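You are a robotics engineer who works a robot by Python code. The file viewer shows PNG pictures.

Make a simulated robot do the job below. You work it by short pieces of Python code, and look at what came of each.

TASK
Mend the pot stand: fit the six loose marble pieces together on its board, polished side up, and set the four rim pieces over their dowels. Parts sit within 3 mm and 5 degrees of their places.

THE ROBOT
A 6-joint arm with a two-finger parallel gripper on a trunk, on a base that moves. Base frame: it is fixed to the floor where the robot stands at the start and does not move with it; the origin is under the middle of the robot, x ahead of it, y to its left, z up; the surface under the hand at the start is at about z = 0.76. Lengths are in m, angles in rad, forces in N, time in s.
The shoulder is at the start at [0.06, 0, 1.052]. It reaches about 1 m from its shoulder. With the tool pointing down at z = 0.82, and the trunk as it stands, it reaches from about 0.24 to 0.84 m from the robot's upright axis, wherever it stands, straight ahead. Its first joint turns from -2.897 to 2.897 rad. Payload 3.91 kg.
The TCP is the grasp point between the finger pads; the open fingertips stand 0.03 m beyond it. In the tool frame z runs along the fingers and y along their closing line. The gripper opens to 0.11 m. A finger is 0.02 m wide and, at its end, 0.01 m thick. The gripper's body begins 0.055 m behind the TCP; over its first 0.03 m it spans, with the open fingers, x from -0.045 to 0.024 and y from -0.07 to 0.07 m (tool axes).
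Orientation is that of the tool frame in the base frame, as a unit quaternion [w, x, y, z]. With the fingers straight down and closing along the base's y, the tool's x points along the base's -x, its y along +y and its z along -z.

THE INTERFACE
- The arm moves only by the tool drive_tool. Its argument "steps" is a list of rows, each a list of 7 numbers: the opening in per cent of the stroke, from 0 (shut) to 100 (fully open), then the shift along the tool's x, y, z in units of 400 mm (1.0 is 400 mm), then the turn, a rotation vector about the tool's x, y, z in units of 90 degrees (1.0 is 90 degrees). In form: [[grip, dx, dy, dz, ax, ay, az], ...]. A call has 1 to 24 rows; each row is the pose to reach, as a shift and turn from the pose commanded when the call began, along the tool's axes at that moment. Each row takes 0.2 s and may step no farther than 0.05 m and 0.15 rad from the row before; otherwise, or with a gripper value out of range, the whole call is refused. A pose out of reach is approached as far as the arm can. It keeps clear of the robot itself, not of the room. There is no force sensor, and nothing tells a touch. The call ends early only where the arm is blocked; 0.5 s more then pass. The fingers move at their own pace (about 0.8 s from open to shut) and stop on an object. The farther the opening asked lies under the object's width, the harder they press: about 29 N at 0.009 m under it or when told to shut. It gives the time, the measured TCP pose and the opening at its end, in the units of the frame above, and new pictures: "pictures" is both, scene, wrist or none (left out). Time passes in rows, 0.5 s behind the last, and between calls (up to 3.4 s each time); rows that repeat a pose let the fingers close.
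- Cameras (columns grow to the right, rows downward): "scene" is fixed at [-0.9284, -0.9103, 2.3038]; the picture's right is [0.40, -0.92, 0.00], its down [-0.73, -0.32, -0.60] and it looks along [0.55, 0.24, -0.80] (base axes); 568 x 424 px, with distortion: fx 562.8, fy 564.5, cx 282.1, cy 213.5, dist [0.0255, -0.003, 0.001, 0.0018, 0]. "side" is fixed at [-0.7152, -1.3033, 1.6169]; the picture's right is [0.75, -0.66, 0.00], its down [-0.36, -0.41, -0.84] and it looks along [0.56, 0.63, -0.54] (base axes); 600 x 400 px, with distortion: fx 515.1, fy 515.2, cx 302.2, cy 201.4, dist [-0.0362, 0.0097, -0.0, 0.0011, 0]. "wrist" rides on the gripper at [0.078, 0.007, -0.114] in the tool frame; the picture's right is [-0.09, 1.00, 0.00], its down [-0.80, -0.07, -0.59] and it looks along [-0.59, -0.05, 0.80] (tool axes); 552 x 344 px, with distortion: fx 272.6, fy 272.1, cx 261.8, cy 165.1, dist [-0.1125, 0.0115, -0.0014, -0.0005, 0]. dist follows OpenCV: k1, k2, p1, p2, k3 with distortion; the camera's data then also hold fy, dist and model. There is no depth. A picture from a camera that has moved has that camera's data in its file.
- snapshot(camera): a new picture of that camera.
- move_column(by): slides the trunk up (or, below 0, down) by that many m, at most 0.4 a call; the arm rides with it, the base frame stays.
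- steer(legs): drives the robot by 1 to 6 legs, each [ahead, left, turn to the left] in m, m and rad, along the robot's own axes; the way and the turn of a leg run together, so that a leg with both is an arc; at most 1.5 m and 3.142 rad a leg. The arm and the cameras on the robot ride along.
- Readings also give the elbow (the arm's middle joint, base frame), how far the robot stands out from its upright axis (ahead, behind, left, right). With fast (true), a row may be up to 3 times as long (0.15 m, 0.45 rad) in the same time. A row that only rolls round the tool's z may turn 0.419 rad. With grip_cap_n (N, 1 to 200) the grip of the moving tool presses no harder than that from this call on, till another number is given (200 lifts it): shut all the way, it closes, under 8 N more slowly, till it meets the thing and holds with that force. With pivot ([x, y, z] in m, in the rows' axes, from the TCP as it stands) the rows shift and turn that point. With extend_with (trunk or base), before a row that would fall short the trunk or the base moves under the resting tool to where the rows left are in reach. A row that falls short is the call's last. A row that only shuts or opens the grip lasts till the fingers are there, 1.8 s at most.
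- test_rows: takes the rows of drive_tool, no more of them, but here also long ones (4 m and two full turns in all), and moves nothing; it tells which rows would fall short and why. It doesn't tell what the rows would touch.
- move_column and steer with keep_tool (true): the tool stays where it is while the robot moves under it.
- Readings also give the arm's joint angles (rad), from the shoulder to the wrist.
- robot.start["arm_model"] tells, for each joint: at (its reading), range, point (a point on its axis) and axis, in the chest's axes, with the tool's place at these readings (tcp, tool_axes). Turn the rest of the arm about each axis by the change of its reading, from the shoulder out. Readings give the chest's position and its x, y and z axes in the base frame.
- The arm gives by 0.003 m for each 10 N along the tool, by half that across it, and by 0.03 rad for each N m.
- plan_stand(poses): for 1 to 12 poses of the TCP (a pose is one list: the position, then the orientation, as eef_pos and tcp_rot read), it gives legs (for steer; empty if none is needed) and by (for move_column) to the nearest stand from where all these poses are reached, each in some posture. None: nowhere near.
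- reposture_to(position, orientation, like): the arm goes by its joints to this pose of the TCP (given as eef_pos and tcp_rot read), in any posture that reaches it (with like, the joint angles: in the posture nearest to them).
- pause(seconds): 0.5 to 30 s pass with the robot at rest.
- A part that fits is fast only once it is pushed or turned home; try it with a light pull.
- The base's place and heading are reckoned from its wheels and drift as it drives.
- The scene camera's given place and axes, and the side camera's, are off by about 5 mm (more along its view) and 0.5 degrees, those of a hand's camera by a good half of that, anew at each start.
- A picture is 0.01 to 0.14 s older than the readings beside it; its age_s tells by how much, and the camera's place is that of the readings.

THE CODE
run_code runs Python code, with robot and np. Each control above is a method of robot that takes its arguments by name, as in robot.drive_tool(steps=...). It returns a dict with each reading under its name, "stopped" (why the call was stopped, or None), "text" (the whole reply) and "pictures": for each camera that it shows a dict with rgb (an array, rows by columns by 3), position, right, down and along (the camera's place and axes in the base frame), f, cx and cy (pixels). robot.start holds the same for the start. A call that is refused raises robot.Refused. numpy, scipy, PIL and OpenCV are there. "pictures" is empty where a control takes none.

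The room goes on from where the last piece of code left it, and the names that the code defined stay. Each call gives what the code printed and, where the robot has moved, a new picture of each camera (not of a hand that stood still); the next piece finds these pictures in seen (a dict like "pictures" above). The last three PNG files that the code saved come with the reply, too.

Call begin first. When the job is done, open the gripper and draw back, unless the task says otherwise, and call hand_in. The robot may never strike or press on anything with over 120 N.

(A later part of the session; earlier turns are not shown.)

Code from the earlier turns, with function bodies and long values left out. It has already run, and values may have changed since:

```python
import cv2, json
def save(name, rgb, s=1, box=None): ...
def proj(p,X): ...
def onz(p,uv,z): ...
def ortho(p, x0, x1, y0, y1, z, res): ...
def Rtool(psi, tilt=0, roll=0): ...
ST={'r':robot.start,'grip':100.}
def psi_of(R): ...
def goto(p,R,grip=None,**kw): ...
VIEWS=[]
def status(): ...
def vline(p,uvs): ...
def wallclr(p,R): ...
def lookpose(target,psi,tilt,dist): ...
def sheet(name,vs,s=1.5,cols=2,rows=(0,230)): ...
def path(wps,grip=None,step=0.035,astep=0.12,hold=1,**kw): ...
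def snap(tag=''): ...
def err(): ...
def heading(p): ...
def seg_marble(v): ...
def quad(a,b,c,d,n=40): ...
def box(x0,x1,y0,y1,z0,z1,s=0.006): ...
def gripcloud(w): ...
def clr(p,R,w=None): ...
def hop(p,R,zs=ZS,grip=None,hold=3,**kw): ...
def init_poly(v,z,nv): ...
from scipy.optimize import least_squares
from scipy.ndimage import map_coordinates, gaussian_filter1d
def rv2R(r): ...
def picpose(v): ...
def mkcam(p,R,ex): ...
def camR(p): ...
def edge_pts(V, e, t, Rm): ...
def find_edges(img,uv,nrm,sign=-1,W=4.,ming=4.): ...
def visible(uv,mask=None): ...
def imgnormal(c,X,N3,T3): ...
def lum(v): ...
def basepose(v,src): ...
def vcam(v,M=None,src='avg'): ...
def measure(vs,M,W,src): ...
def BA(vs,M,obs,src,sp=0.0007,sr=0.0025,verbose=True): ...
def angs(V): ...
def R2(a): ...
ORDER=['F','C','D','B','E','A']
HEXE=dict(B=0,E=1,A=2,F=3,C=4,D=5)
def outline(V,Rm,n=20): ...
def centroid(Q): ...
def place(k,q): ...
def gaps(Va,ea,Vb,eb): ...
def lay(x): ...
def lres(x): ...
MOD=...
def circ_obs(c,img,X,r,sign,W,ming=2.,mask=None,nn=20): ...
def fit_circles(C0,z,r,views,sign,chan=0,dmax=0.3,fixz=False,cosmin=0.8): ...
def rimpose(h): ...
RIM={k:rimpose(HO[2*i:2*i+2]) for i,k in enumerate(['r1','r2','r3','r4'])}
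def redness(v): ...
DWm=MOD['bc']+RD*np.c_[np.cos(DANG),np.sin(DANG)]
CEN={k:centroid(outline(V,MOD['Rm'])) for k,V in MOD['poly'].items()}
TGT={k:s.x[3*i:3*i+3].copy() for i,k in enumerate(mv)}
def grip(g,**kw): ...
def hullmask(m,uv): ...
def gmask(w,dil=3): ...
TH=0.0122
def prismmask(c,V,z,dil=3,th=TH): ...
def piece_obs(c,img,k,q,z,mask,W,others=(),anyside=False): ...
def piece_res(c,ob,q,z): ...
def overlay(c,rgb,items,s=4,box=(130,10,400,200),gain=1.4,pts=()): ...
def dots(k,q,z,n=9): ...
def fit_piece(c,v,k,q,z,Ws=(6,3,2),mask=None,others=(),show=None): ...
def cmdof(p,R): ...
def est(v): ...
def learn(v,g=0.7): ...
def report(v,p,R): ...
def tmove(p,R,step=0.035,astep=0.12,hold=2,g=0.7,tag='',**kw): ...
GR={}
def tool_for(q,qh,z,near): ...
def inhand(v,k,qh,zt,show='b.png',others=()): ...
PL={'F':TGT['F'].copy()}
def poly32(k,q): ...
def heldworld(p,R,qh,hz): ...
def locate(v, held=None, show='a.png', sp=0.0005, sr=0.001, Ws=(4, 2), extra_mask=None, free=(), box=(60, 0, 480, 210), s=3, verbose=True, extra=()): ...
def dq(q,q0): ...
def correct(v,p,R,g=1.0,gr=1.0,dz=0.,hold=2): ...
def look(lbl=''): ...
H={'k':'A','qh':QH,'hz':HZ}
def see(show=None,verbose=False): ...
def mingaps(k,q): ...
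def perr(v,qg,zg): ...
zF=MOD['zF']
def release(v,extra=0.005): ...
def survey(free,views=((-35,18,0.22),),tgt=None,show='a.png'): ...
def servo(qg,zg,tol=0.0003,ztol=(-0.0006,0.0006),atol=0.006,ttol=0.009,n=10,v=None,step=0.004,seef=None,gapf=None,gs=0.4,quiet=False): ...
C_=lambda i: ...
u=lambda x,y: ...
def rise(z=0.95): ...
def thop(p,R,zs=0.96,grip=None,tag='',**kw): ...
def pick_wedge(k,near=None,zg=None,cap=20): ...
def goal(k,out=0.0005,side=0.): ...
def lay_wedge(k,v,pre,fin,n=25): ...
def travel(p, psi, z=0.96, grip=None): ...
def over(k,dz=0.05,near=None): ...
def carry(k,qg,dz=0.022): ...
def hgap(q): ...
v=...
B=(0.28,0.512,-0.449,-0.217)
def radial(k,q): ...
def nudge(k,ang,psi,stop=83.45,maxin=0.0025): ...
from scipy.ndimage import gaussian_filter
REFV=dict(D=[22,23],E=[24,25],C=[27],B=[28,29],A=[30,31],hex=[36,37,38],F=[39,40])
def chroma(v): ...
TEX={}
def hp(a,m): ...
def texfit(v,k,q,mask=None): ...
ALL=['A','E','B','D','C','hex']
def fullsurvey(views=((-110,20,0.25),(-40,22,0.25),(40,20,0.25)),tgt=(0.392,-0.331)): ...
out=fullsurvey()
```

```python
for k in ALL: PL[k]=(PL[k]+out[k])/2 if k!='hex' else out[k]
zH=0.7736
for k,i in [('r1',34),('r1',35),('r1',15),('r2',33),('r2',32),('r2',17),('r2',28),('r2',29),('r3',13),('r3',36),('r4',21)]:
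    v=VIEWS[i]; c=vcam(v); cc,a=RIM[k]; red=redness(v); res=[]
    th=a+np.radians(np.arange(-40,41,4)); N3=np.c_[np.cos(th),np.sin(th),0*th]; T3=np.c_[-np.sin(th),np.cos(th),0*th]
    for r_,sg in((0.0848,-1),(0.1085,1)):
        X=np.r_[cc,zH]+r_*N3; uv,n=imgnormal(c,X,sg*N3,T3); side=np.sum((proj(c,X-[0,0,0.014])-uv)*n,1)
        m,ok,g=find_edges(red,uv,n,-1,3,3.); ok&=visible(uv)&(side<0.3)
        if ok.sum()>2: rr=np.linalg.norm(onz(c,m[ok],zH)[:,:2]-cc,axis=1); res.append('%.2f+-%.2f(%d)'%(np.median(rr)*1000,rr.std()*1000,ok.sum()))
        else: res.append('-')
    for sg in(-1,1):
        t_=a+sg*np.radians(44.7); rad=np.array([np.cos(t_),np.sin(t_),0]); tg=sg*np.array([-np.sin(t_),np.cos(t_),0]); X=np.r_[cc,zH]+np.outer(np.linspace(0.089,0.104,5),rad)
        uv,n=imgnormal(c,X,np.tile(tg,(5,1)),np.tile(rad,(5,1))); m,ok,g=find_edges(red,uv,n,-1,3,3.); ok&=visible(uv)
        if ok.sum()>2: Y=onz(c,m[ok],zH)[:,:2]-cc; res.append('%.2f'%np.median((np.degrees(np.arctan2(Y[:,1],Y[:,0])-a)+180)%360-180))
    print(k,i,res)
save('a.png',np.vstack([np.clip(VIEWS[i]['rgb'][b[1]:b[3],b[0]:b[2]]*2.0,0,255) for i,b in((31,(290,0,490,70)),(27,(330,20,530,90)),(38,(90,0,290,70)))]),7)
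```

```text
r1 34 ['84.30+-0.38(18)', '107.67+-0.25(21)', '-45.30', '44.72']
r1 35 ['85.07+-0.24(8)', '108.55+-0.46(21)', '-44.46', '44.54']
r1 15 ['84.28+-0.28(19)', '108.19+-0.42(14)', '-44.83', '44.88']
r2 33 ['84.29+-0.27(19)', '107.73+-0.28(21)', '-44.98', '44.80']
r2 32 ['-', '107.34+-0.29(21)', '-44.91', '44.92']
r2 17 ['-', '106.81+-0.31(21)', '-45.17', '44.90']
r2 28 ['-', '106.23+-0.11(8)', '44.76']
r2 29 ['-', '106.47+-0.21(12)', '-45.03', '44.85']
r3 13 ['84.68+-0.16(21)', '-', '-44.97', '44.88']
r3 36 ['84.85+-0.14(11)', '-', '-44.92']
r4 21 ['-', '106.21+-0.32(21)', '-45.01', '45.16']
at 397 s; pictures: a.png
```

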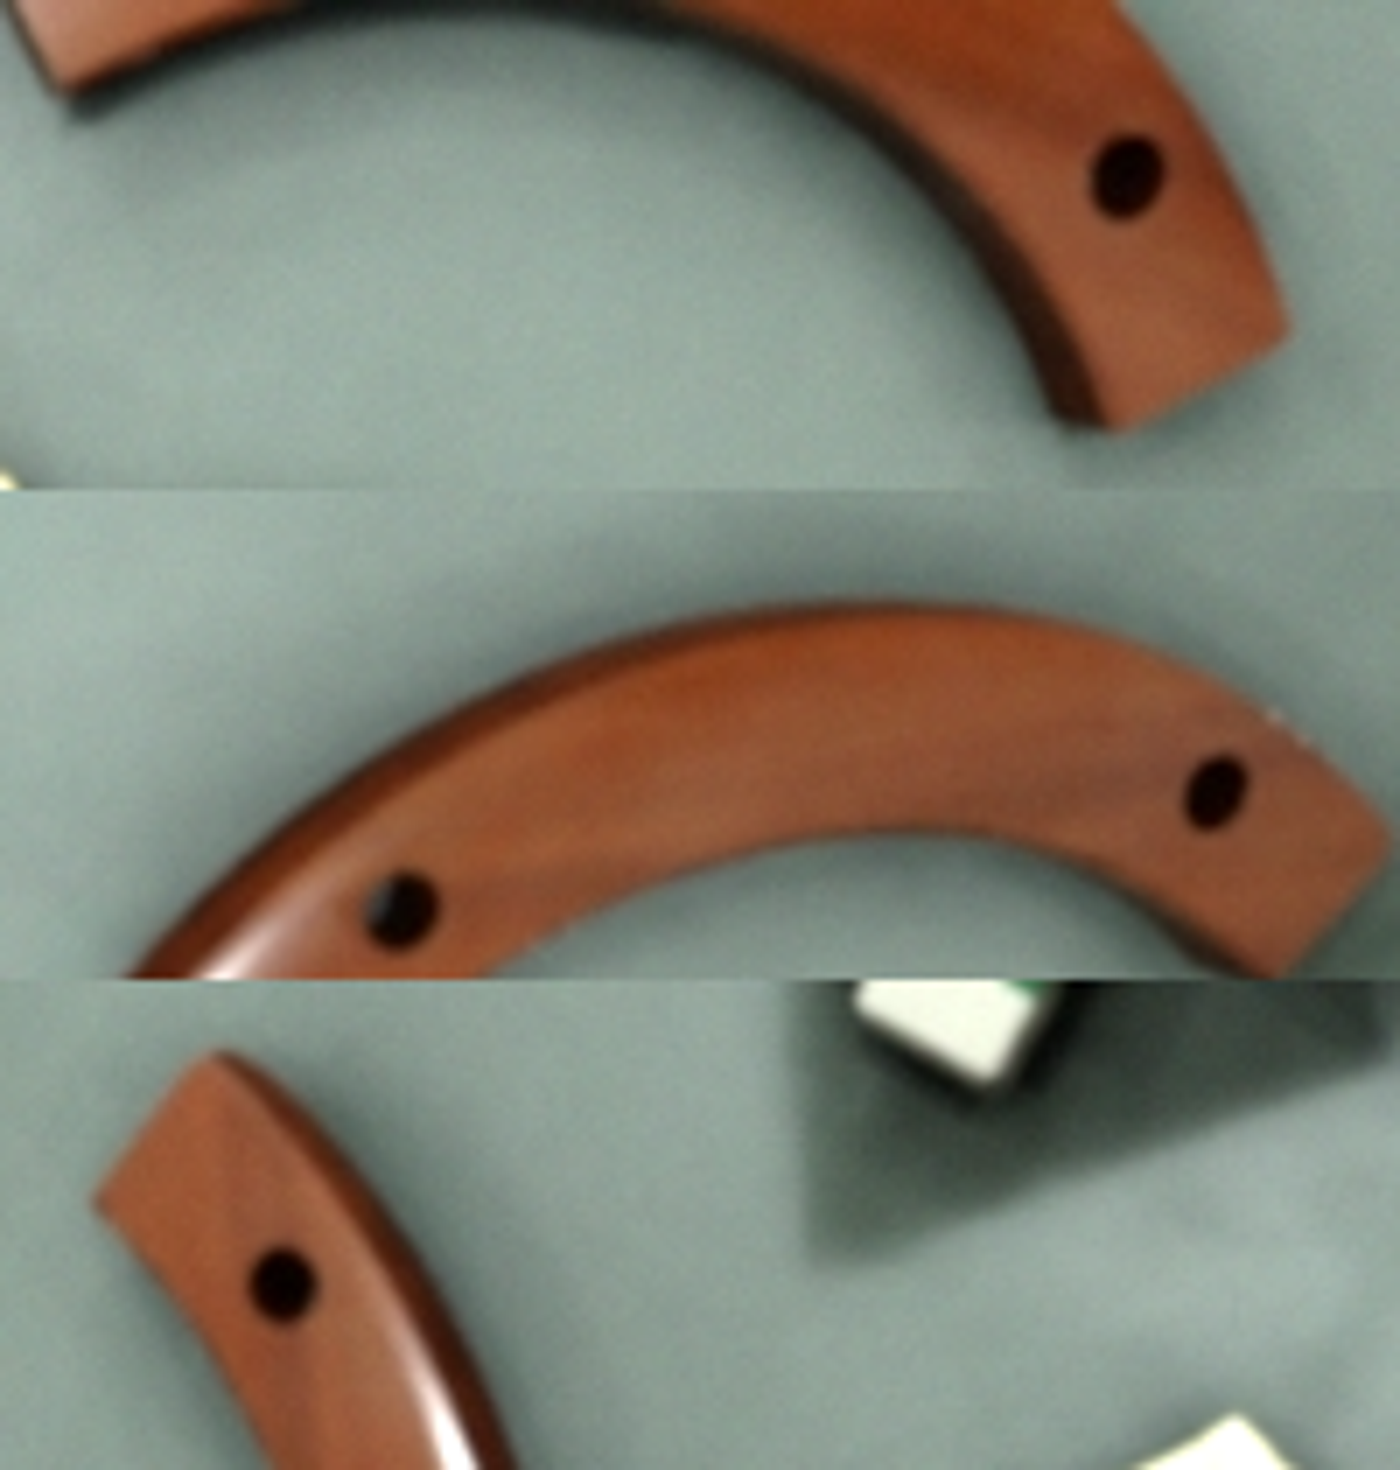

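```python
rows=[]
for j in range(8):
    cand=[]
    for v in VIEWS[5:]:
        if v['id'] not in MOD['dp'] or v['tag']=='nudge': continue
        c=vcam(v); X=np.r_[DWm[j],0.849]; uv=proj(c,X[None]); d=np.linalg.norm(X-c['position']); cs=(c['position'][2]-0.849)/d
        if d<0.3 and visible(uv,gmask(v['w'],8))[0] and uv[0,1]>10: cand.append((d/cs**3,v['id'],round(psi_of(v['tR'])/10),round(v['tp'][2],2)))
    use=[];seenk=set()
    for x in sorted(cand):
        if (x[2],x[3]) not in seenk: use.append(x[1]); seenk.add((x[2],x[3]))
    ims=[]
    for i in use[:9]:
        im=ortho(vcam(VIEWS[i]),DWm[j][0]-0.009,DWm[j][0]+0.00899,DWm[j][1]-0.00899,DWm[j][1]+0.009,0.8485,0.0001)[:180,:180].astype(float)
        im=np.clip(im*190/np.percentile(im[...,0],95),0,255).astype(np.uint8); cv2.putText(im,str(i),(2,12),0,0.45,(255,255,255),1)
        for a in np.arange(0,6.28,0.3927): cv2.circle(im,(int(round(90+37*np.cos(a))),int(round(90+37*np.sin(a)))),1,(0,255,255),-1)
        ims.append(im)
    while len(ims)<9: ims.append(ims[0]*0)
    rows.append(np.hstack(ims))
save('a.png',np.vstack(rows))
```

```text
at 397 s; pictures: a.png
```

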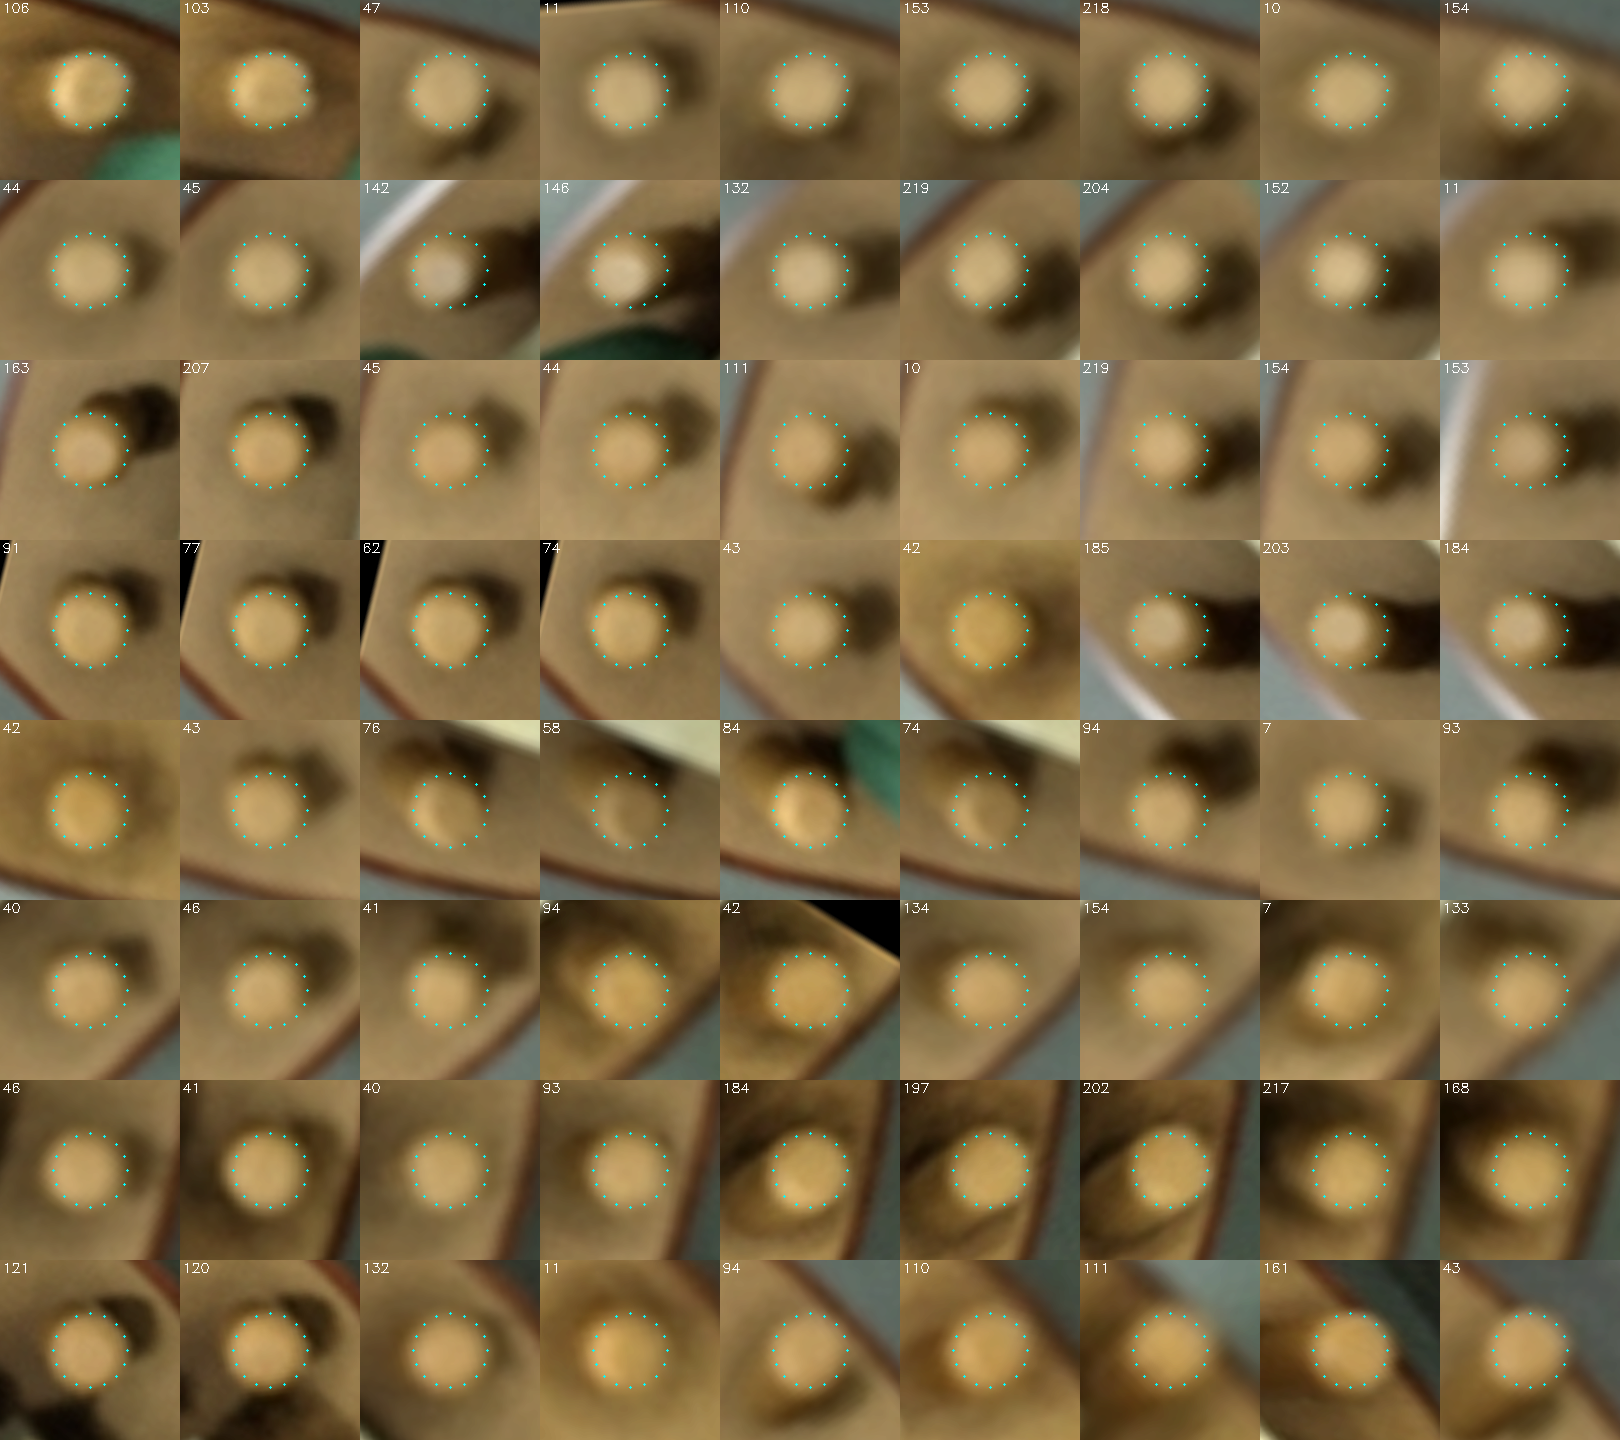

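```python
RHOLE=0.097; HANG=np.radians([-30,30])
def holes(q): return q[:2]+RHOLE*np.c_[np.cos(q[2]+HANG),np.sin(q[2]+HANG)]
def rimdots(q,z):
    th=q[2]+np.radians(np.linspace(-44.8,44.8,15)); a=np.arange(10)*0.628
    X=[q[:2]+r*np.c_[np.cos(th),np.sin(th)] for r in(0.0847,0.1083)]+[h+0.004*np.c_[np.cos(a),np.sin(a)] for h in holes(q)]
    X=np.vstack(X); return np.c_[X,np.full(len(X),z)]
def fit_rim(c,v,q,z,freez=False,show=None,Ws=(4,2.5,1.5),dil=1,verbose=True):
    R_=v['rgb'][...,0].astype(np.float32); red=redness(v); mask=gmask(v['w'],dil); x=np.r_[q,z]; z0=z
    for W in Ws:
        ob=[]
        for j,h in enumerate(holes(x)):
            N3,m,n=circ_obs(c,R_,np.r_[h,x[3]],0.0039,+1,W,3.,mask,24)
            if len(m)>3: ob.append((j,N3,m,n))
        def f(x,x0=x.copy()):
            return np.concatenate([np.sum((proj(c,np.r_[holes(x)[j],x[3]]+0.0039*N3)-m)*n,1) for j,N3,m,n in ob]+[[(x[3]-z0)*(500 if freez else 1e5)],(x[:3]-x0[:3])*[20,20,2]])
        s=least_squares(f,x,loss='soft_l1',f_scale=0.3,x_scale=[1e-3,1e-3,1e-2,1e-3]); x=s.x
    if verbose: print(' rim fit',[(o[0],len(o[2])) for o in ob],'med %.2f'%np.median(np.abs(s.fun)),'holes',np.round(holes(x)*1000,2).tolist(),'ang %.2f z %.4f'%(np.degrees(x[2]),x[3]))
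    if show: save(show,overlay(c,v['rgb'],[(rimdots(x[:3],x[3]),(0,255,0))],s=5,box=(150,0,380,210),gain=1.8,pts=np.vstack([o[2] for o in ob]) if ob else ()))
    return x[:3],x[3],len(ob)
def rimgrasp(sgn,shift=7.):
    # pose of the rim (centre of curvature, heading) in the hand frame; sgn +1: camera looks counter-clockwise along it
    return np.array([0,sgn*0.0962,np.radians(-sgn*(90+shift))])
RQ={k:np.r_[c,a] for k,(c,a) in RIM.items()}
ZR=zH-0.007+0.03
def rim_over(k,sgn,shift=7.,dz=0.04,op=0.040):
    GR[k]=dict(qh=rimgrasp(sgn,shift),w=0.0243); p,R,psi=tool_for(RQ[k],GR[k]['qh'],ZR+dz,heading(holes(RQ[k]).mean(0)))
    c0=clr(p-[0,0,dz],R,op); print(np.round(p,4),round(psi,1),c0); assert c0['case']>0.012 and min(c0['wall'])>0.005
    travel(p,psi,grip=op/0.0011); v=thop(p,R)
    q,z,n=fit_rim(vcam(v),v,RQ[k],zH,show='a.png'); d=np.abs(holes(q)-holes(RQ[k])).max(); print('moved',d); RQ[k]=q
    return v
v=rim_over('r1',+1)
```

```text
[ 0.0687 -0.2783  0.8366] -131.7 {'case': np.float64(0.165), 'zmin': np.float64(0.767), 'wall': (0.29, 0.44)}
 view 220 est-want mm [ 1.11 -0.03  1.6 ] mrad [ 0.5 -2.3  0. ] w 0.04
 rim fit [(0, 24), (1, 24)] med 0.13 holes [[121.28, -247.89], [48.26, -311.75]] ang 131.17 z 0.7736
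moved 0.0007043912093169513
at 406 s; pictures: scene, wrist, side, a.png
```

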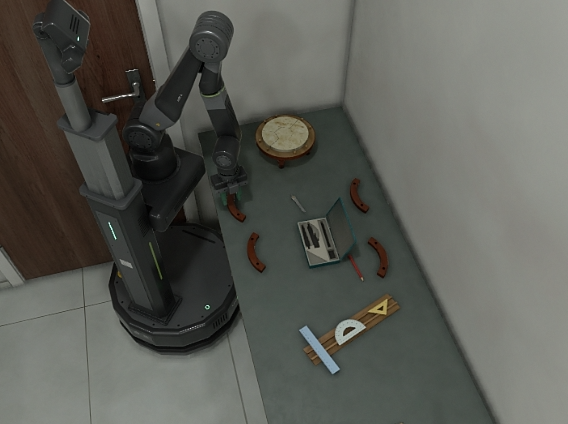

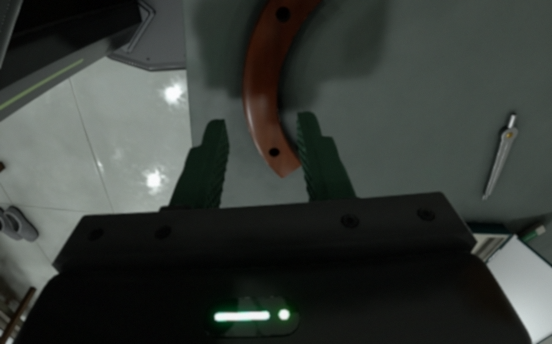

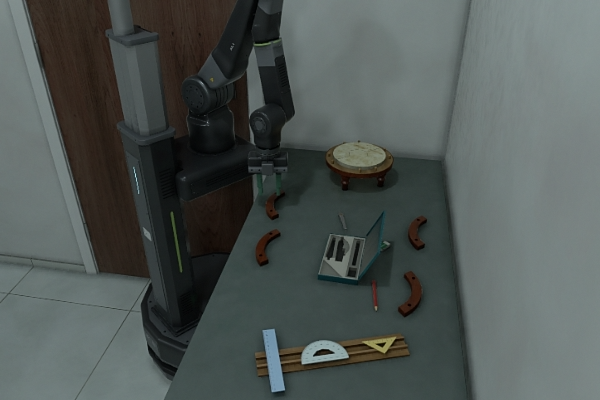

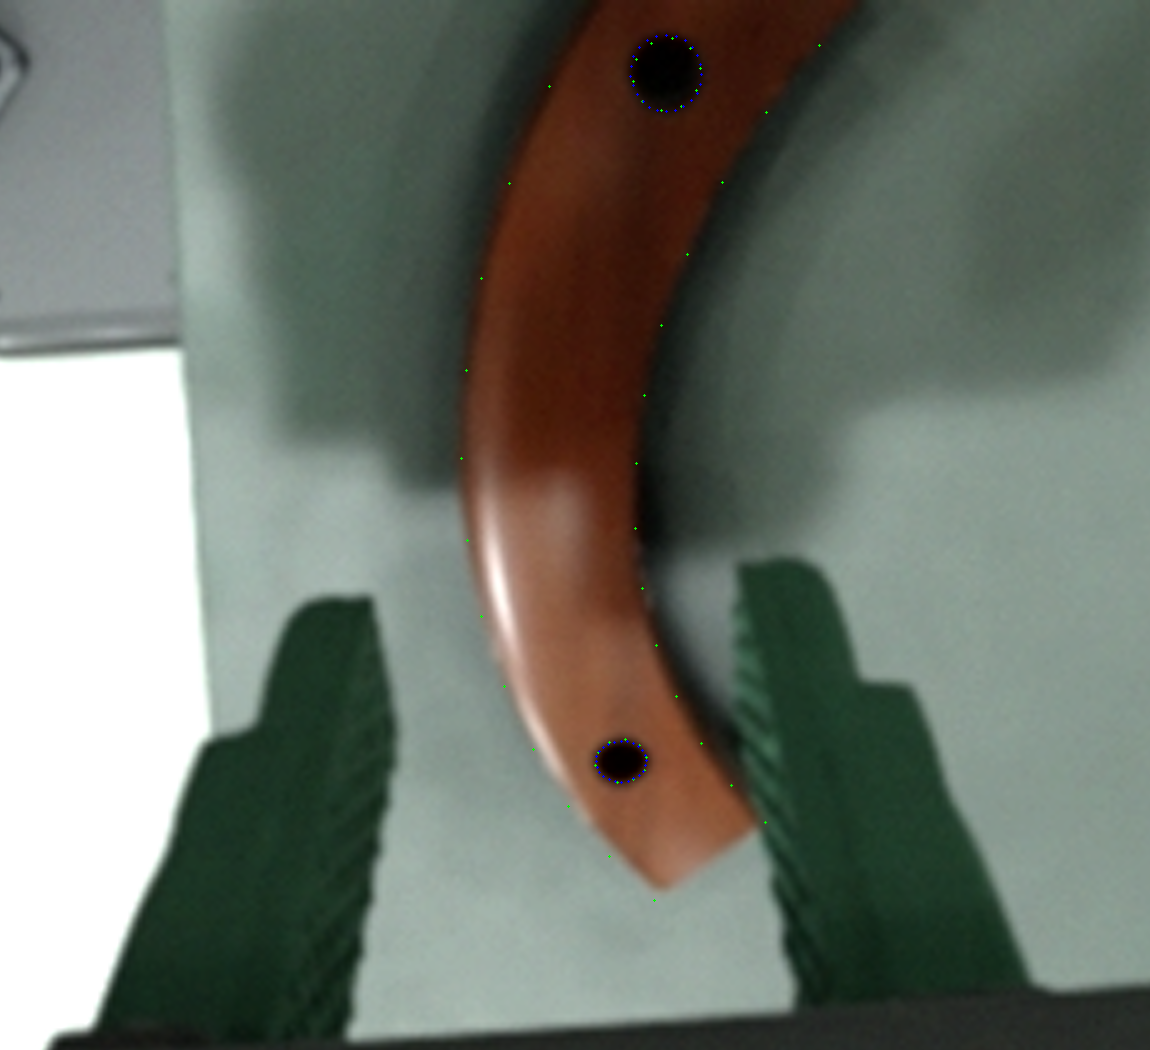

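```python
CT_=mkcam(np.zeros(3),Rtool(0),MOD['ex'])
def rim_pick(k,zg=None,cap=25):
    zg=zg or ZR; near=heading(holes(RQ[k]).mean(0))
    for dz in(0.014,0.0):
        p,R,psi=tool_for(RQ[k],GR[k]['qh'],zg+dz,near); v=tmove(p,R,step=0.012 if dz else 0.007,g=0.3)
        q,z,n=fit_rim(vcam(v),v,RQ[k],zH,show='a.png'); assert n>=1 and np.abs(holes(q)-holes(RQ[k])).max()<0.0025
        if n==2: RQ[k]=q
    for it in range(6):
        p,R,psi=tool_for(RQ[k],GR[k]['qh'],zg,near); pe,Re=est(v); e=p-pe
        if np.linalg.norm(e[:2])<0.0008 and abs(e[2])<0.0006: break
        goto(ST['cmd'][0]+0.5*e,ST['cmd'][1],hold=1); v=snap(); report(v,p,R)
    w=grip(0,grip_cap_n=cap); print('width',w); assert 0.02<w<0.027
    v=snap('held'); H['k']=k; H['hz']=zH-est(v)[0][2]; H['tilt0']=np.cross(est(v)[1][:,2],[0,0,-1.]); print('hz',H['hz'],'tilt',np.round(H['tilt0']*1000,1),'planned holes',np.round(holes(GR[k]['qh'])*1000,2).tolist())
    H['qh'],z,n=fit_rim(CT_,v,GR[k]['qh'],H['hz'],freez=True)
    c,Rc=ST['cmd']; goto(c+[0,0,0.02],Rc,step=0.008,hold=1); v=snap('held'); H['qh'],z,n=fit_rim(CT_,v,H['qh'],H['hz'],freez=True,show='b.png'); H['hz']=z; H['ref']=v
rim_pick('r1')
```

```text
view 221 est-want mm [-0.33  0.34  0.57] mrad [ 0.7 -1.8  1.2] w 0.04
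 rim fit [(0, 24), (1, 24)] med 0.11 holes [[121.98, -247.38], [49.04, -311.33]] ang 131.24 z 0.7736
 view 222 est-want mm [-0.54  1.26  0.15] mrad [ 1.3 -2.4  0.1] w 0.04
 rim fit [(0, 16), (1, 24)] med 0.12 holes [[121.42, -246.27], [48.61, -310.35]] ang 131.35 z 0.7736
width 0.0236
hz -0.023773492026155085 tilt [0.5 3.7 0. ] planned holes [[-58.38, 18.73], [37.9, 6.91]]
 rim fit [(0, 23), (1, 24)] med 0.14 holes [[-57.88, 19.12], [38.43, 7.6]] ang -96.82 z -0.0226
 rim fit [(0, 21), (1, 24)] med 0.18 holes [[-57.42, 19.11], [38.89, 7.59]] ang -96.82 z -0.0232
at 410 s; pictures: scene, wrist, side, a.png, b.png
```

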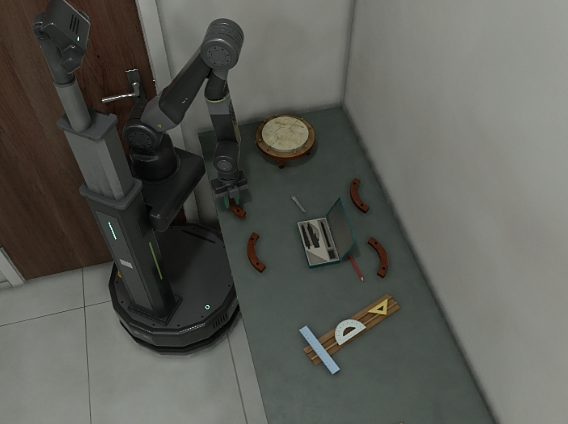

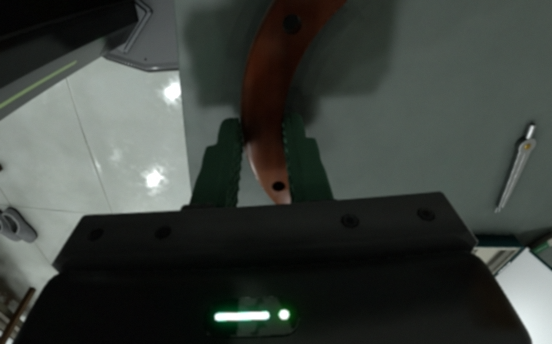

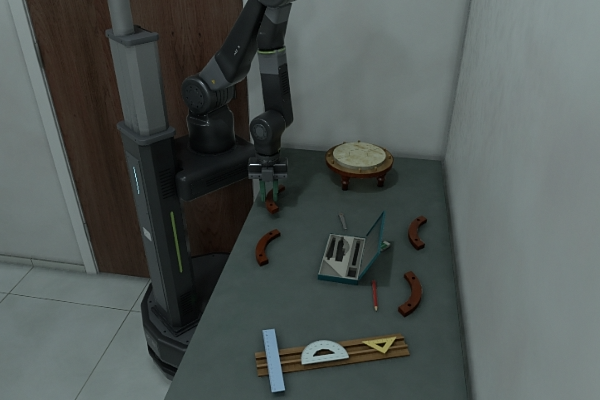

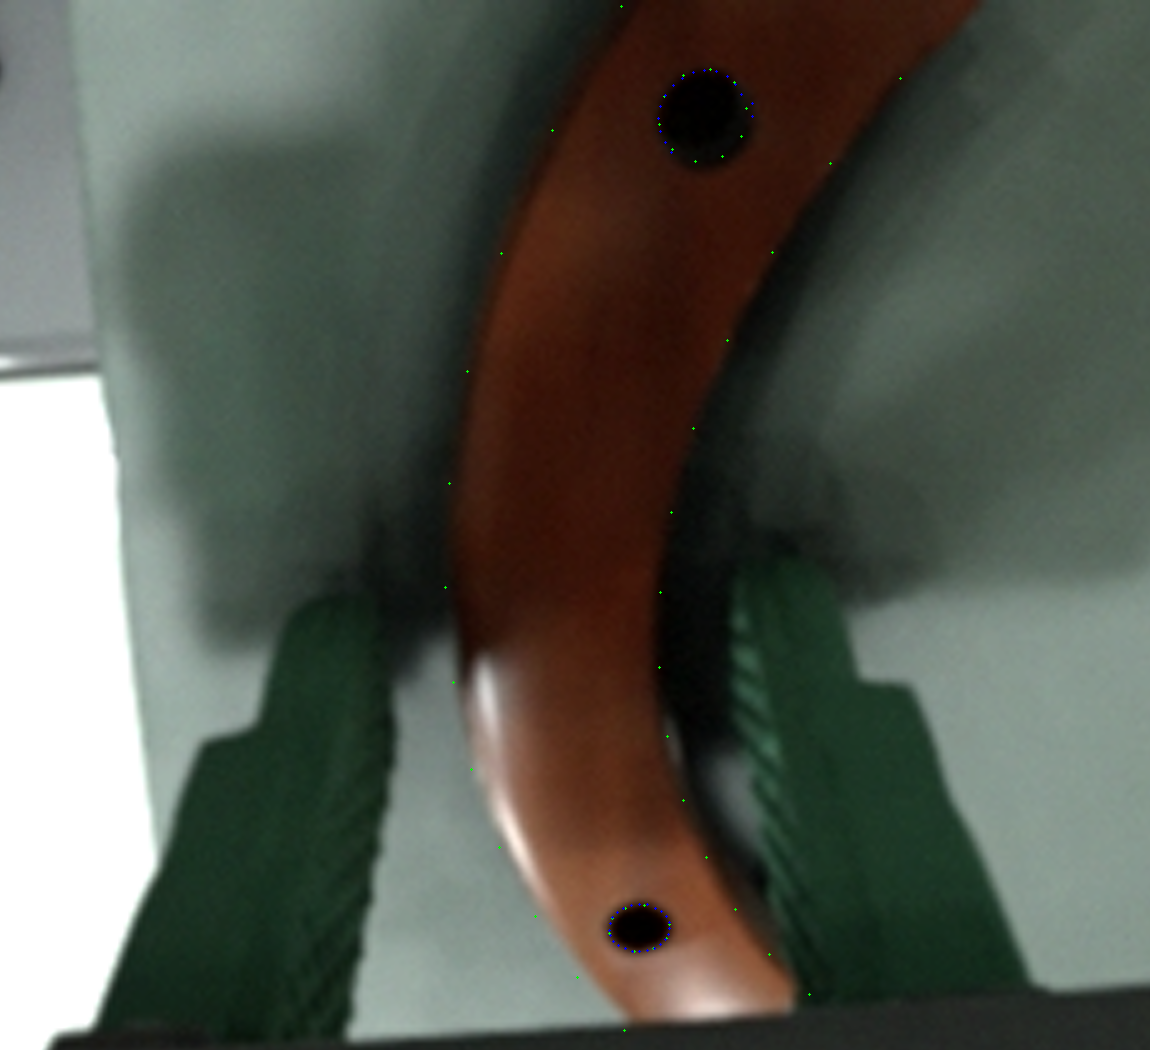

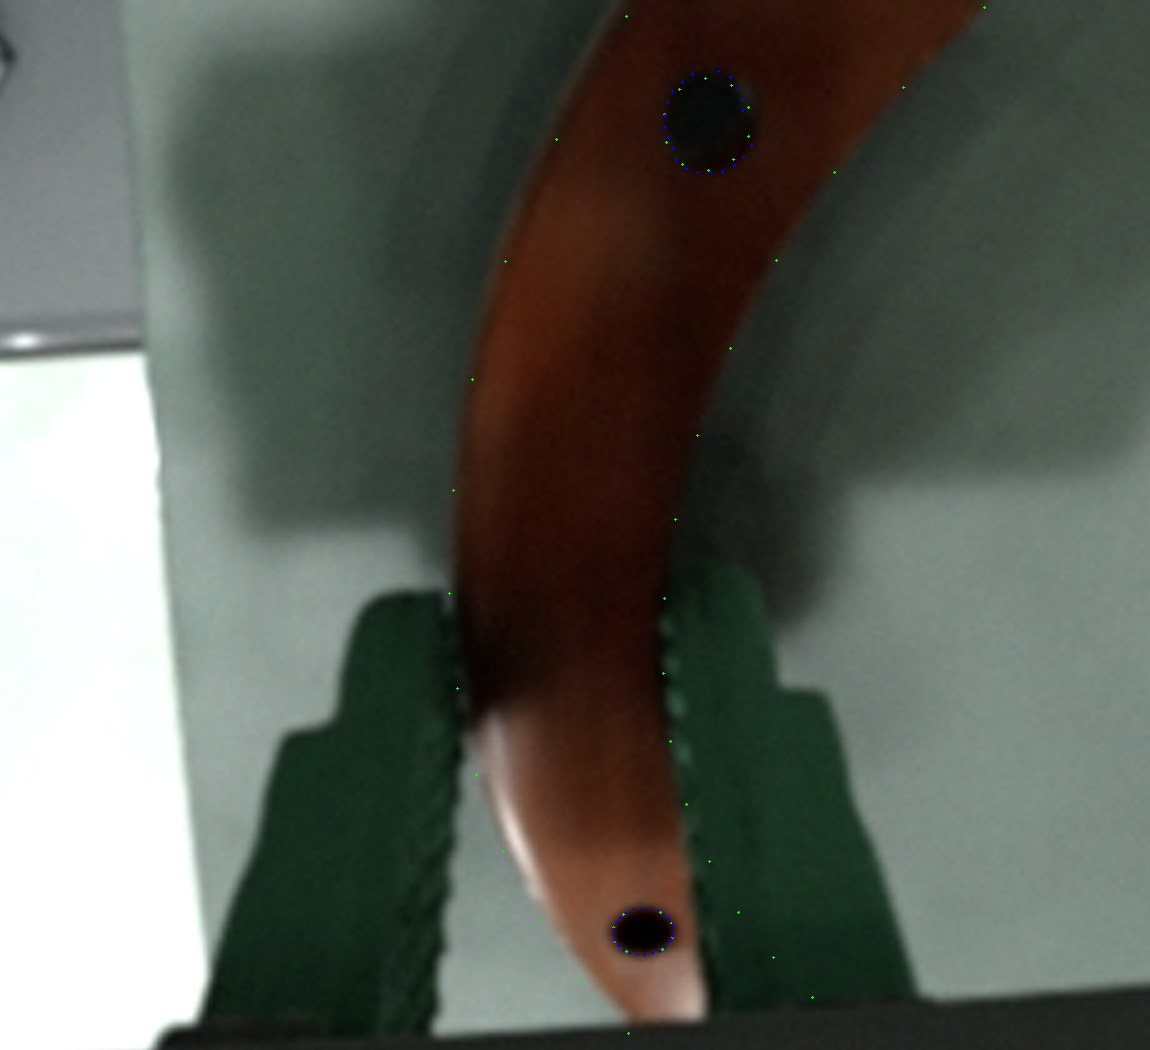

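```python
def find_lines(img,uv,nrm,W=3.,minc=3.):
    s=np.arange(-W-4,W+4.01,0.25); tg=np.c_[-nrm[:,1],nrm[:,0]]; pr=0
    for o in(-1.5,0,1.5):
        q=uv[:,None,:]+nrm[:,None,:]*s[None,:,None]+o*tg[:,None,:]; pr=pr+map_coordinates(img,[q[...,1],q[...,0]],order=1,mode='nearest')/3
    g=gaussian_filter1d(pr,4,axis=1,order=2,truncate=5)*16; gg=g.copy(); gg[:,np.abs(s)>W]=-1e9
    i=gg.argmax(1); r=np.arange(len(i)); a,b,c=g[r,i-1],g[r,i],g[r,i+1]
    off=s[i]+0.125*(a-c)/np.minimum(a-2*b+c,-1e-9)
    return uv+nrm*off[:,None],(b>minc)&(np.abs(s[i])<W-0.1),b
def build_lm(vs):
    X=[];N=[];ty=[]
    for i,k in enumerate(ORDER):
        V=place(k,PL[k]); Vn=place(ORDER[(i+1)%6],PL[ORDER[(i+1)%6]]); Vh=place('hex',PL['hex'])
        for (e,Vb,eb,n) in((1,Vn,3,14),(2,Vh,HEXE[k],8)):
            t=np.linspace(0.14,0.86,n); a,nn=edge_pts(V,e,t,1); b,_=edge_pts(Vb,eb,1-t,1); X.append((a+b)/2);N.append(nn);ty+=[0]*n
        a,nn=edge_pts(V,0,np.linspace(0.06,0.94,20),MOD['Rm']); X.append(a);N.append(nn);ty+=[1]*20
    X=np.vstack(X);N=np.vstack(N);ty=np.array(ty); X=np.c_[X,np.full(len(X),zF)]; N=np.c_[N,np.zeros(len(N))]; T_=np.c_[-N[:,1],N[:,0],N[:,2]]
    offs=[]
    for v in vs:
        c=vcam(v); uv,n=imgnormal(c,X,N,T_); img=lum(v); m1,ok1,b=find_lines(img,uv,n,2.5,4.); m2,ok2,b=find_edges(img,uv,n,-1,2.5,6.)
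        m=np.where(ty[:,None]==0,m1,m2-n*MOD['bias']); ok=np.where(ty==0,ok1,ok2)&visible(uv,gmask(v['w']))
        o=np.sum((onz(c,m,zF)-X)*N,1); o[~ok]=np.nan; offs.append(o)
    offs=np.array(offs); good=np.sum(~np.isnan(offs),0)>=2; o=np.nanmean(offs[:,good],0)
    print('landmarks',good.sum(),'lines',(ty[good]==0).sum(),'scatter mm',np.nanmean(np.nanstd(offs[:,good],0))*1000)
    return dict(X=X[good]+N[good]*o[:,None],N=N[good],T=T_[good],ty=ty[good])
LM=build_lm(VIEWS[217:220])
RPL={}
RT=0.0142
def rimmask(c,q,z,dil=3):
    m=np.zeros((344,552),np.uint8); th=q[2]+np.radians(np.linspace(-45,45,16))
    for a,b in zip(th[:-1],th[1:]):
        uv=proj(c,np.array([[q[0]+r*np.cos(t),q[1]+r*np.sin(t),zz] for r in(0.0846,0.1085) for t in(a,b) for zz in(z,z-RT)]))
        if (uv>-900).all(): hullmask(m,uv)
    return cv2.dilate(m,cv2.getStructuringElement(cv2.MORPH_ELLIPSE,(2*dil+1,2*dil+1)))
zRT=MOD['zB']+RT
def locate2(v,held=True,show=None,sp=0.0005,sr=0.001,verbose=False,extra=(),Ws=(3.5,2),box=(60,0,480,210),s=3):
    p0,Rb=basepose(v,'avg'); img=lum(v); G=v['rgb'][...,1].astype(np.float32); mask=gmask(v['w'])
    if held: mask=mask|rimmask(CT_,H['qh'],H['hz'],4)
    x=np.zeros(6); cam=lambda x:mkcam(p0+x[:3],rv2R(x[3:6])@Rb,MOD['ex'])
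    for W in Ws:
        c=cam(x); m1=mask.copy()
        for q in RPL.values(): m1|=rimmask(c,q,zRT,3)
        uv,n=imgnormal(c,LM['X'],LM['N'],LM['T']); ty=LM['ty']; side=np.sum((proj(c,LM['X']-[0,0,TH])-uv)*n,1)
        a,ok1,b=find_lines(img,uv,n,W,3.); e,ok2,b=find_edges(img,uv,n,-1,W,5.)
        ok=np.where(ty==0,ok1,ok2&((side<0.5)|(side>4)))&visible(uv,m1); ml=np.where(ty[:,None]==0,a,e-n*MOD['bias'])[ok]; nl=n[ok]; Xl=LM['X'][ok]
        m2=m1.copy()
        for k in PL: m2|=prismmask(c,place(k,PL[k]),zF,4)
        for d in DWm:
            for u_ in proj(c,np.array([[*d,0.85],[*d,0.844]])):
                if u_[0]>-900: cv2.circle(m2,(int(u_[0]),int(u_[1])),11,1,-1)
        N3,m,nb=circ_obs(c,G,np.r_[MOD['bc'],MOD['zB']],MOD['br'],-1,W,3.,m2,120)
        def f(x):
            c=cam(x); return np.r_[np.sum((proj(c,Xl)-ml)*nl,1),0.5*np.sum((proj(c,np.r_[MOD['bc'],MOD['zB']]+MOD['br']*N3)-m)*nb,1) if len(m) else []]
        for it in range(4):
            r=f(x); J=np.stack([(f(x+1e-6*e)-r)/1e-6 for e in np.eye(6)],1); w=1/(1+(r/(0.4 if W<3 else 1.2))**2)/0.4**2
            pr=1/np.r_[[sp]*3,[sr]*3]**2; Hh=J.T@(J*w[:,None])+np.diag(pr); x=x-np.linalg.solve(Hh,J.T@(w*r)+pr*x)
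    MOD['dp'][v['id']]=x.copy(); c=cam(x); v['med']=np.median(np.abs(f(x))); v['nlm']=len(ml)
    if verbose: print(' locate',v['id'],'lines',(ty[ok]==0).sum(),'arcs',(ty[ok]==1).sum(),'board',len(m),'med %.2f'%v['med'],'dp',np.round(x*1000,2))
    if show:
        it=[(Xl,(255,0,0))]+[(np.r_[d,0.8485]+0.0037*np.c_[np.cos(np.arange(8)*.785),np.sin(np.arange(8)*.785),np.zeros(8)],(0,255,255)) for d in DWm]+list(extra)
        if held: it.append((rimdots(*heldworld(*est(v),H['qh'],H['hz'])),(0,255,0)))
        save(show,overlay(c,v['rgb'],it,s=s,box=box,pts=np.vstack([ml,m])))
def fit_rim(c,v,q,z,freez=False,show=None,Ws=(4,2.5,1.5),dil=1,verbose=True):
    r_=v['rgb'].astype(np.float32); ch=r_[...,0]-0.6*r_[...,1]; mask=gmask(v['w'],dil); x=np.r_[q,z,0.004,0.004]; z0=z
    for W in Ws:
        ob=[]
        for j,h in enumerate(holes(x)):
            N3,m,n=circ_obs(c,ch,np.r_[h,x[3]],x[4+j],+1,W,1.5,mask,28)
            if len(m)>8: ob.append((j,N3,m,n))
        def f(x,x0=x.copy()):
            return np.concatenate([np.sum((proj(c,np.r_[holes(x)[j],x[3]]+x[4+j]*N3)-m)*n,1) for j,N3,m,n in ob]+[[(x[3]-z0)*(800 if freez else 1e5)],(x[:3]-x0[:3])*[20,20,2],(x[4:]-0.004)*1500])
        s=least_squares(f,x,loss='soft_l1',f_scale=0.3,x_scale=[1e-3,1e-3,1e-2,1e-3,1e-3,1e-3]); x=s.x
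    if verbose: print(' rim fit',[(o[0],len(o[2])) for o in ob],'med %.2f'%np.median(np.abs(s.fun)),'holes',np.round(holes(x)*1000,2).tolist(),'ang %.2f z %.4f'%(np.degrees(x[2]),x[3]),'r',np.round(x[4:]*1000,2))
    if show: save(show,overlay(c,v['rgb'],[(rimdots(x[:3],x[3]),(0,255,0))],s=5,box=(150,0,380,210),gain=1.8,pts=np.vstack([o[2] for o in ob]) if ob else ()))
    return x[:3],x[3],len(ob)
for x in VIEWS[-2:]: q_,z_,n_=fit_rim(CT_,x,H['qh'],-0.0235,freez=True)
H['qh'],H['hz']=q_,z_
RC0=MOD['bc']+[-0.00015,0]
def rgoal(A,out=0.,side=0.):
    a=np.radians(A); n=np.array([np.cos(a),np.sin(a)]); return np.r_[RC0+n*out+side*np.array([-n[1],n[0]]),a]
def see2(show=None,verbose=False):
    v=snap('rimservo'); locate2(v,show=show,verbose=verbose); return v
def rim_carry(A,near,dz=0.024):
    p,R,psi=tool_for(rgoal(A),H['qh'],zRT-H['hz']+dz,near); print(np.round(p,4),round(psi,1),clr(p,R,0.024)); assert min(wallclr(p,R))>0.005
    travel(p,psi); v=thop(p,R); q,z,n=fit_rim(CT_,v,H['qh'],H['hz'],freez=True,show='b.png'); print('in-hand change',np.round((holes(q)-holes(H['qh']))*1000,2).tolist())
    return see2('a.png',True),q,z
v,q_,z_=rim_carry(194,-69)
```

```text
landmarks 213 lines 106 scatter mm 0.08523249672325554
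 rim fit [(0, 28), (1, 28)] med 0.06 holes [[-57.65, 19.34], [38.64, 7.58]] ang -96.96 z -0.0229 r [4.29 3.89]
 rim fit [(0, 26), (1, 28)] med 0.10 holes [[-57.64, 19.43], [38.64, 7.59]] ang -97.01 z -0.0230 r [4.36 3.93]
[ 0.3051 -0.367   0.8989] -69.0 {'case': np.float64(0.215), 'zmin': np.float64(0.869), 'wall': (0.19, 0.239)}
 view 225 est-want mm [-2.17 -0.61 -0.38] mrad [-2.2  2.5 -0.5] w 0.0236
 rim fit [(0, 28), (1, 28)] med 0.10 holes [[-57.63, 19.39], [38.66, 7.68]] ang -96.94 z -0.0230 r [4.28 3.97]
in-hand change [[0.01, -0.04], [0.02, 0.09]]
 locate 226 lines 95 arcs 26 board 18 med 0.05 dp [ 0.44 -0.79  0.2  -0.24 -0.38  0.29]
at 416 s; pictures: scene, wrist, side, b.png, a.png
```

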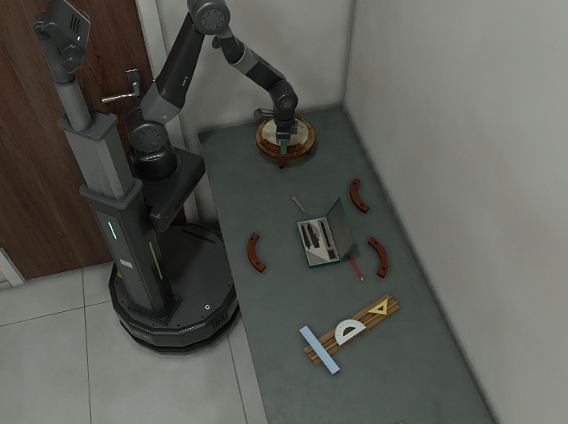

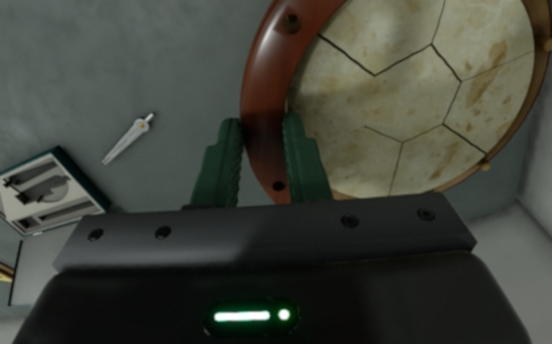

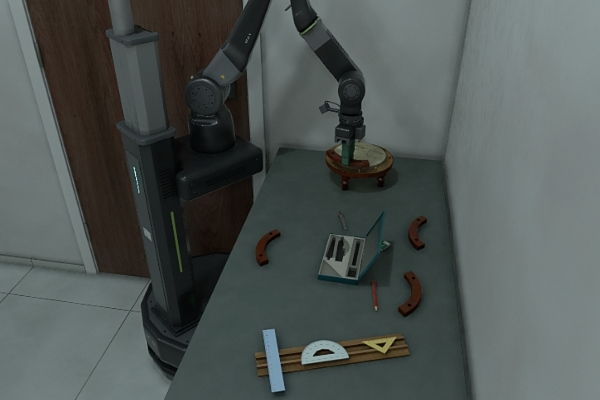

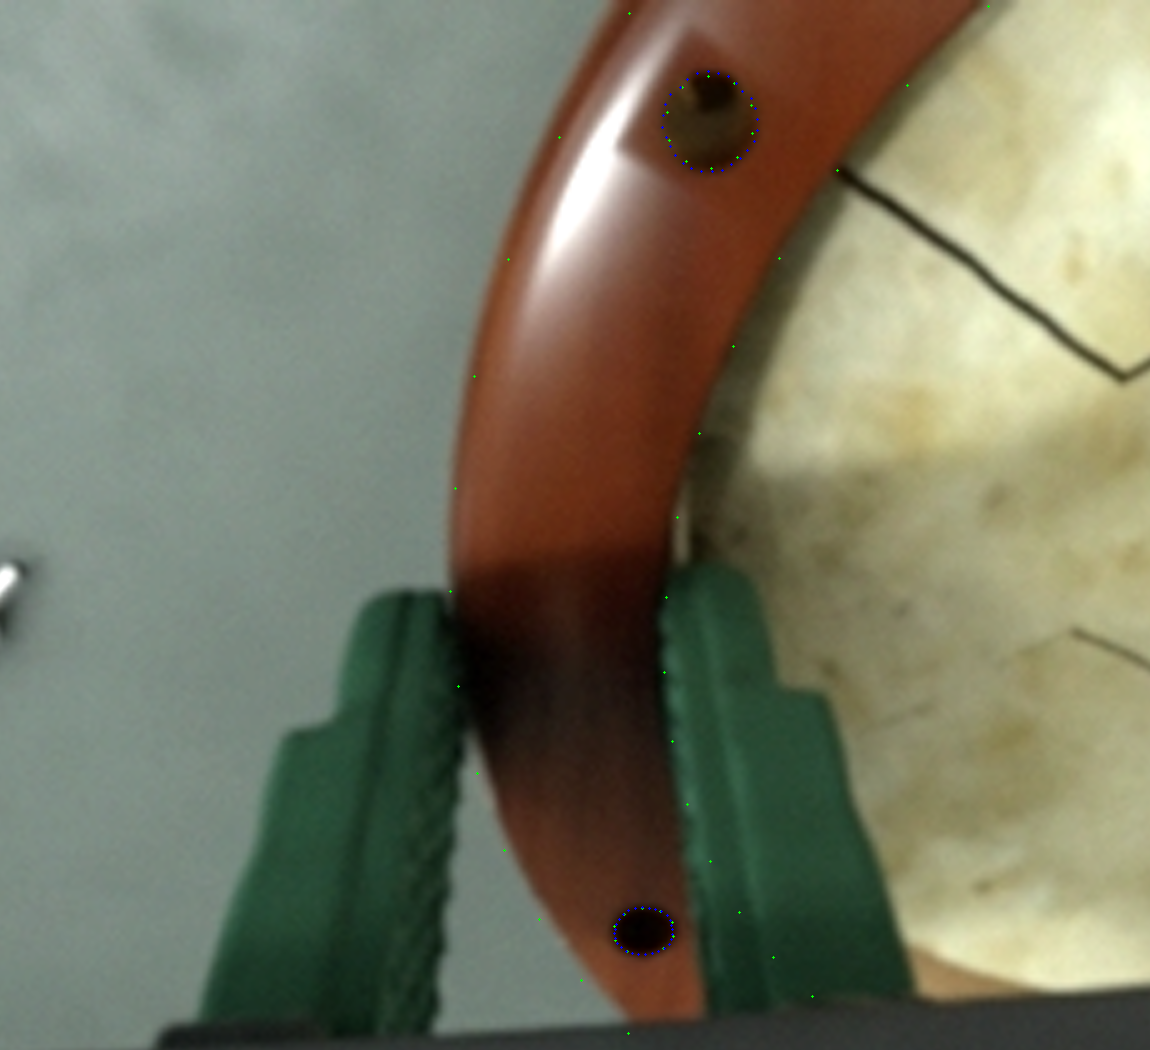

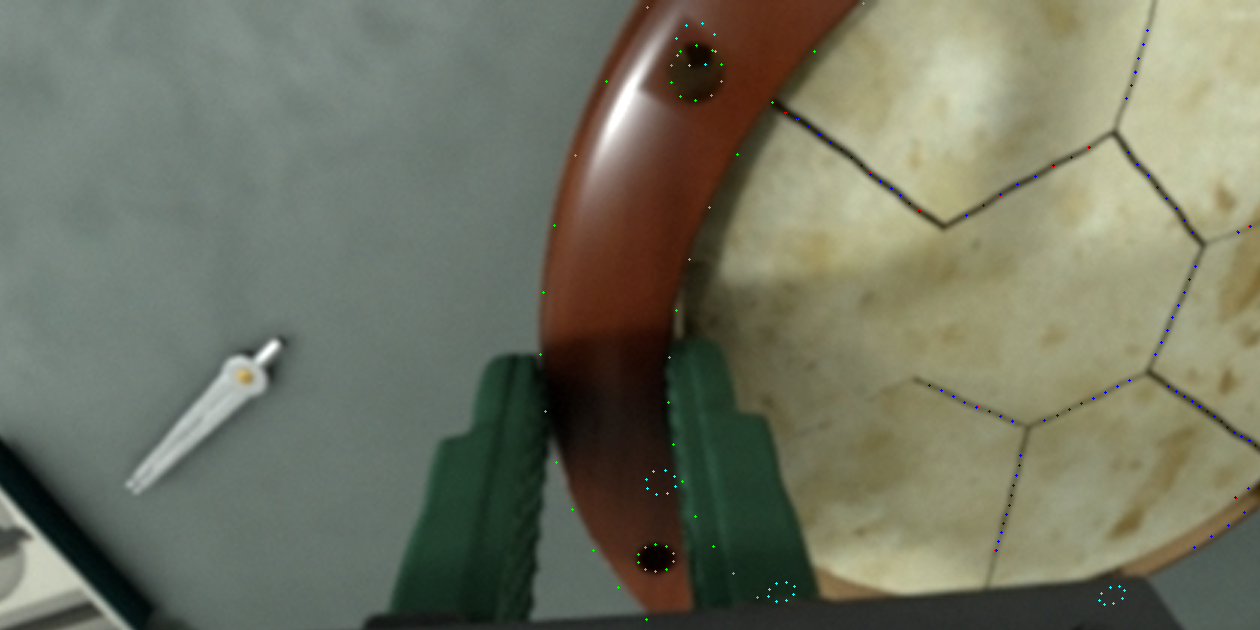

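```python
def rim_err(v,qg):
    pe,Re=est(v); hh=holes(H['qh']); X=pe+np.c_[hh,np.full(2,H['hz']-RT)]@(Re@Rtool(0).T).T
    E=X[:,:2]-holes(qg); d=X[1,:2]-X[0,:2]; dg=holes(qg)[1]-holes(qg)[0]; yaw=np.arctan2(dg[0]*d[1]-dg[1]*d[0],dg@d)
    tilt=-np.cross(Re[:,2],[0,0,-1.])[:2]; return E,X[:,2]-MOD['zB'],yaw,tilt
def rim_print(v,qg,l=''):
    E,h,yaw,tilt=rim_err(v,qg); a=qg[2]; M=np.array([[np.cos(a),np.sin(a)],[-np.sin(a),np.cos(a)]])
    print('  ',l,'holes(out,ccw)',np.round(E@M.T*1000,2).tolist(),'bottom',np.round(h*1000,1),'yaw %.1f'%(yaw*1000),'tilt',np.round(tilt*1000,1),'med %.2f'%v['med'],v['w'])
def rim_servo(v,qg,hb,tol=0.0004,ztol=(-0.0006,0.0008),n=30,quiet=True,atol=0.004):
    for it in range(n+1):
        E,h,yaw,tilt=rim_err(v,qg); e=np.r_[-E.mean(0),hb-h.mean()]
        good=np.linalg.norm(E,axis=1).max()<tol and ztol[0]<-e[2]<ztol[1] and np.abs(tilt).max()<0.008
        if good or it==n or not quiet: rim_print(v,qg,'it %d'%it)
        if good or it==n: break
        rr=np.r_[-0.4*tilt*(np.abs(tilt)>0.007),-yaw*(0 if abs(yaw)<atol else 0.4 if abs(yaw)<0.015 else 0.8)]
        g=np.where(np.abs(e)>0.002,1.0,np.where(np.abs(e)>0.0011,0.7,0.4)); c,Rc=ST['cmd']
        goto(c+g*e,rv2R(rr)@Rc,hold=1,step=0.004); v=see2()
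    return v,good
QG=rgoal(194)
v,ok=rim_servo(v,QG,0.0142); v=see2('a.png',True)
```

```text
it 1 holes(out,ccw) [[-0.24, -0.26], [-0.23, -0.26]] bottom [14.2 14.2] yaw -0.1 tilt [-1.4  2.9] med 0.04 0.0236
 locate 228 lines 93 arcs 27 board 13 med 0.05 dp [ 0.21  0.16  0.25 -0.24 -0.86  0.45]
at 417 s; pictures: scene, wrist, side, a.png
```

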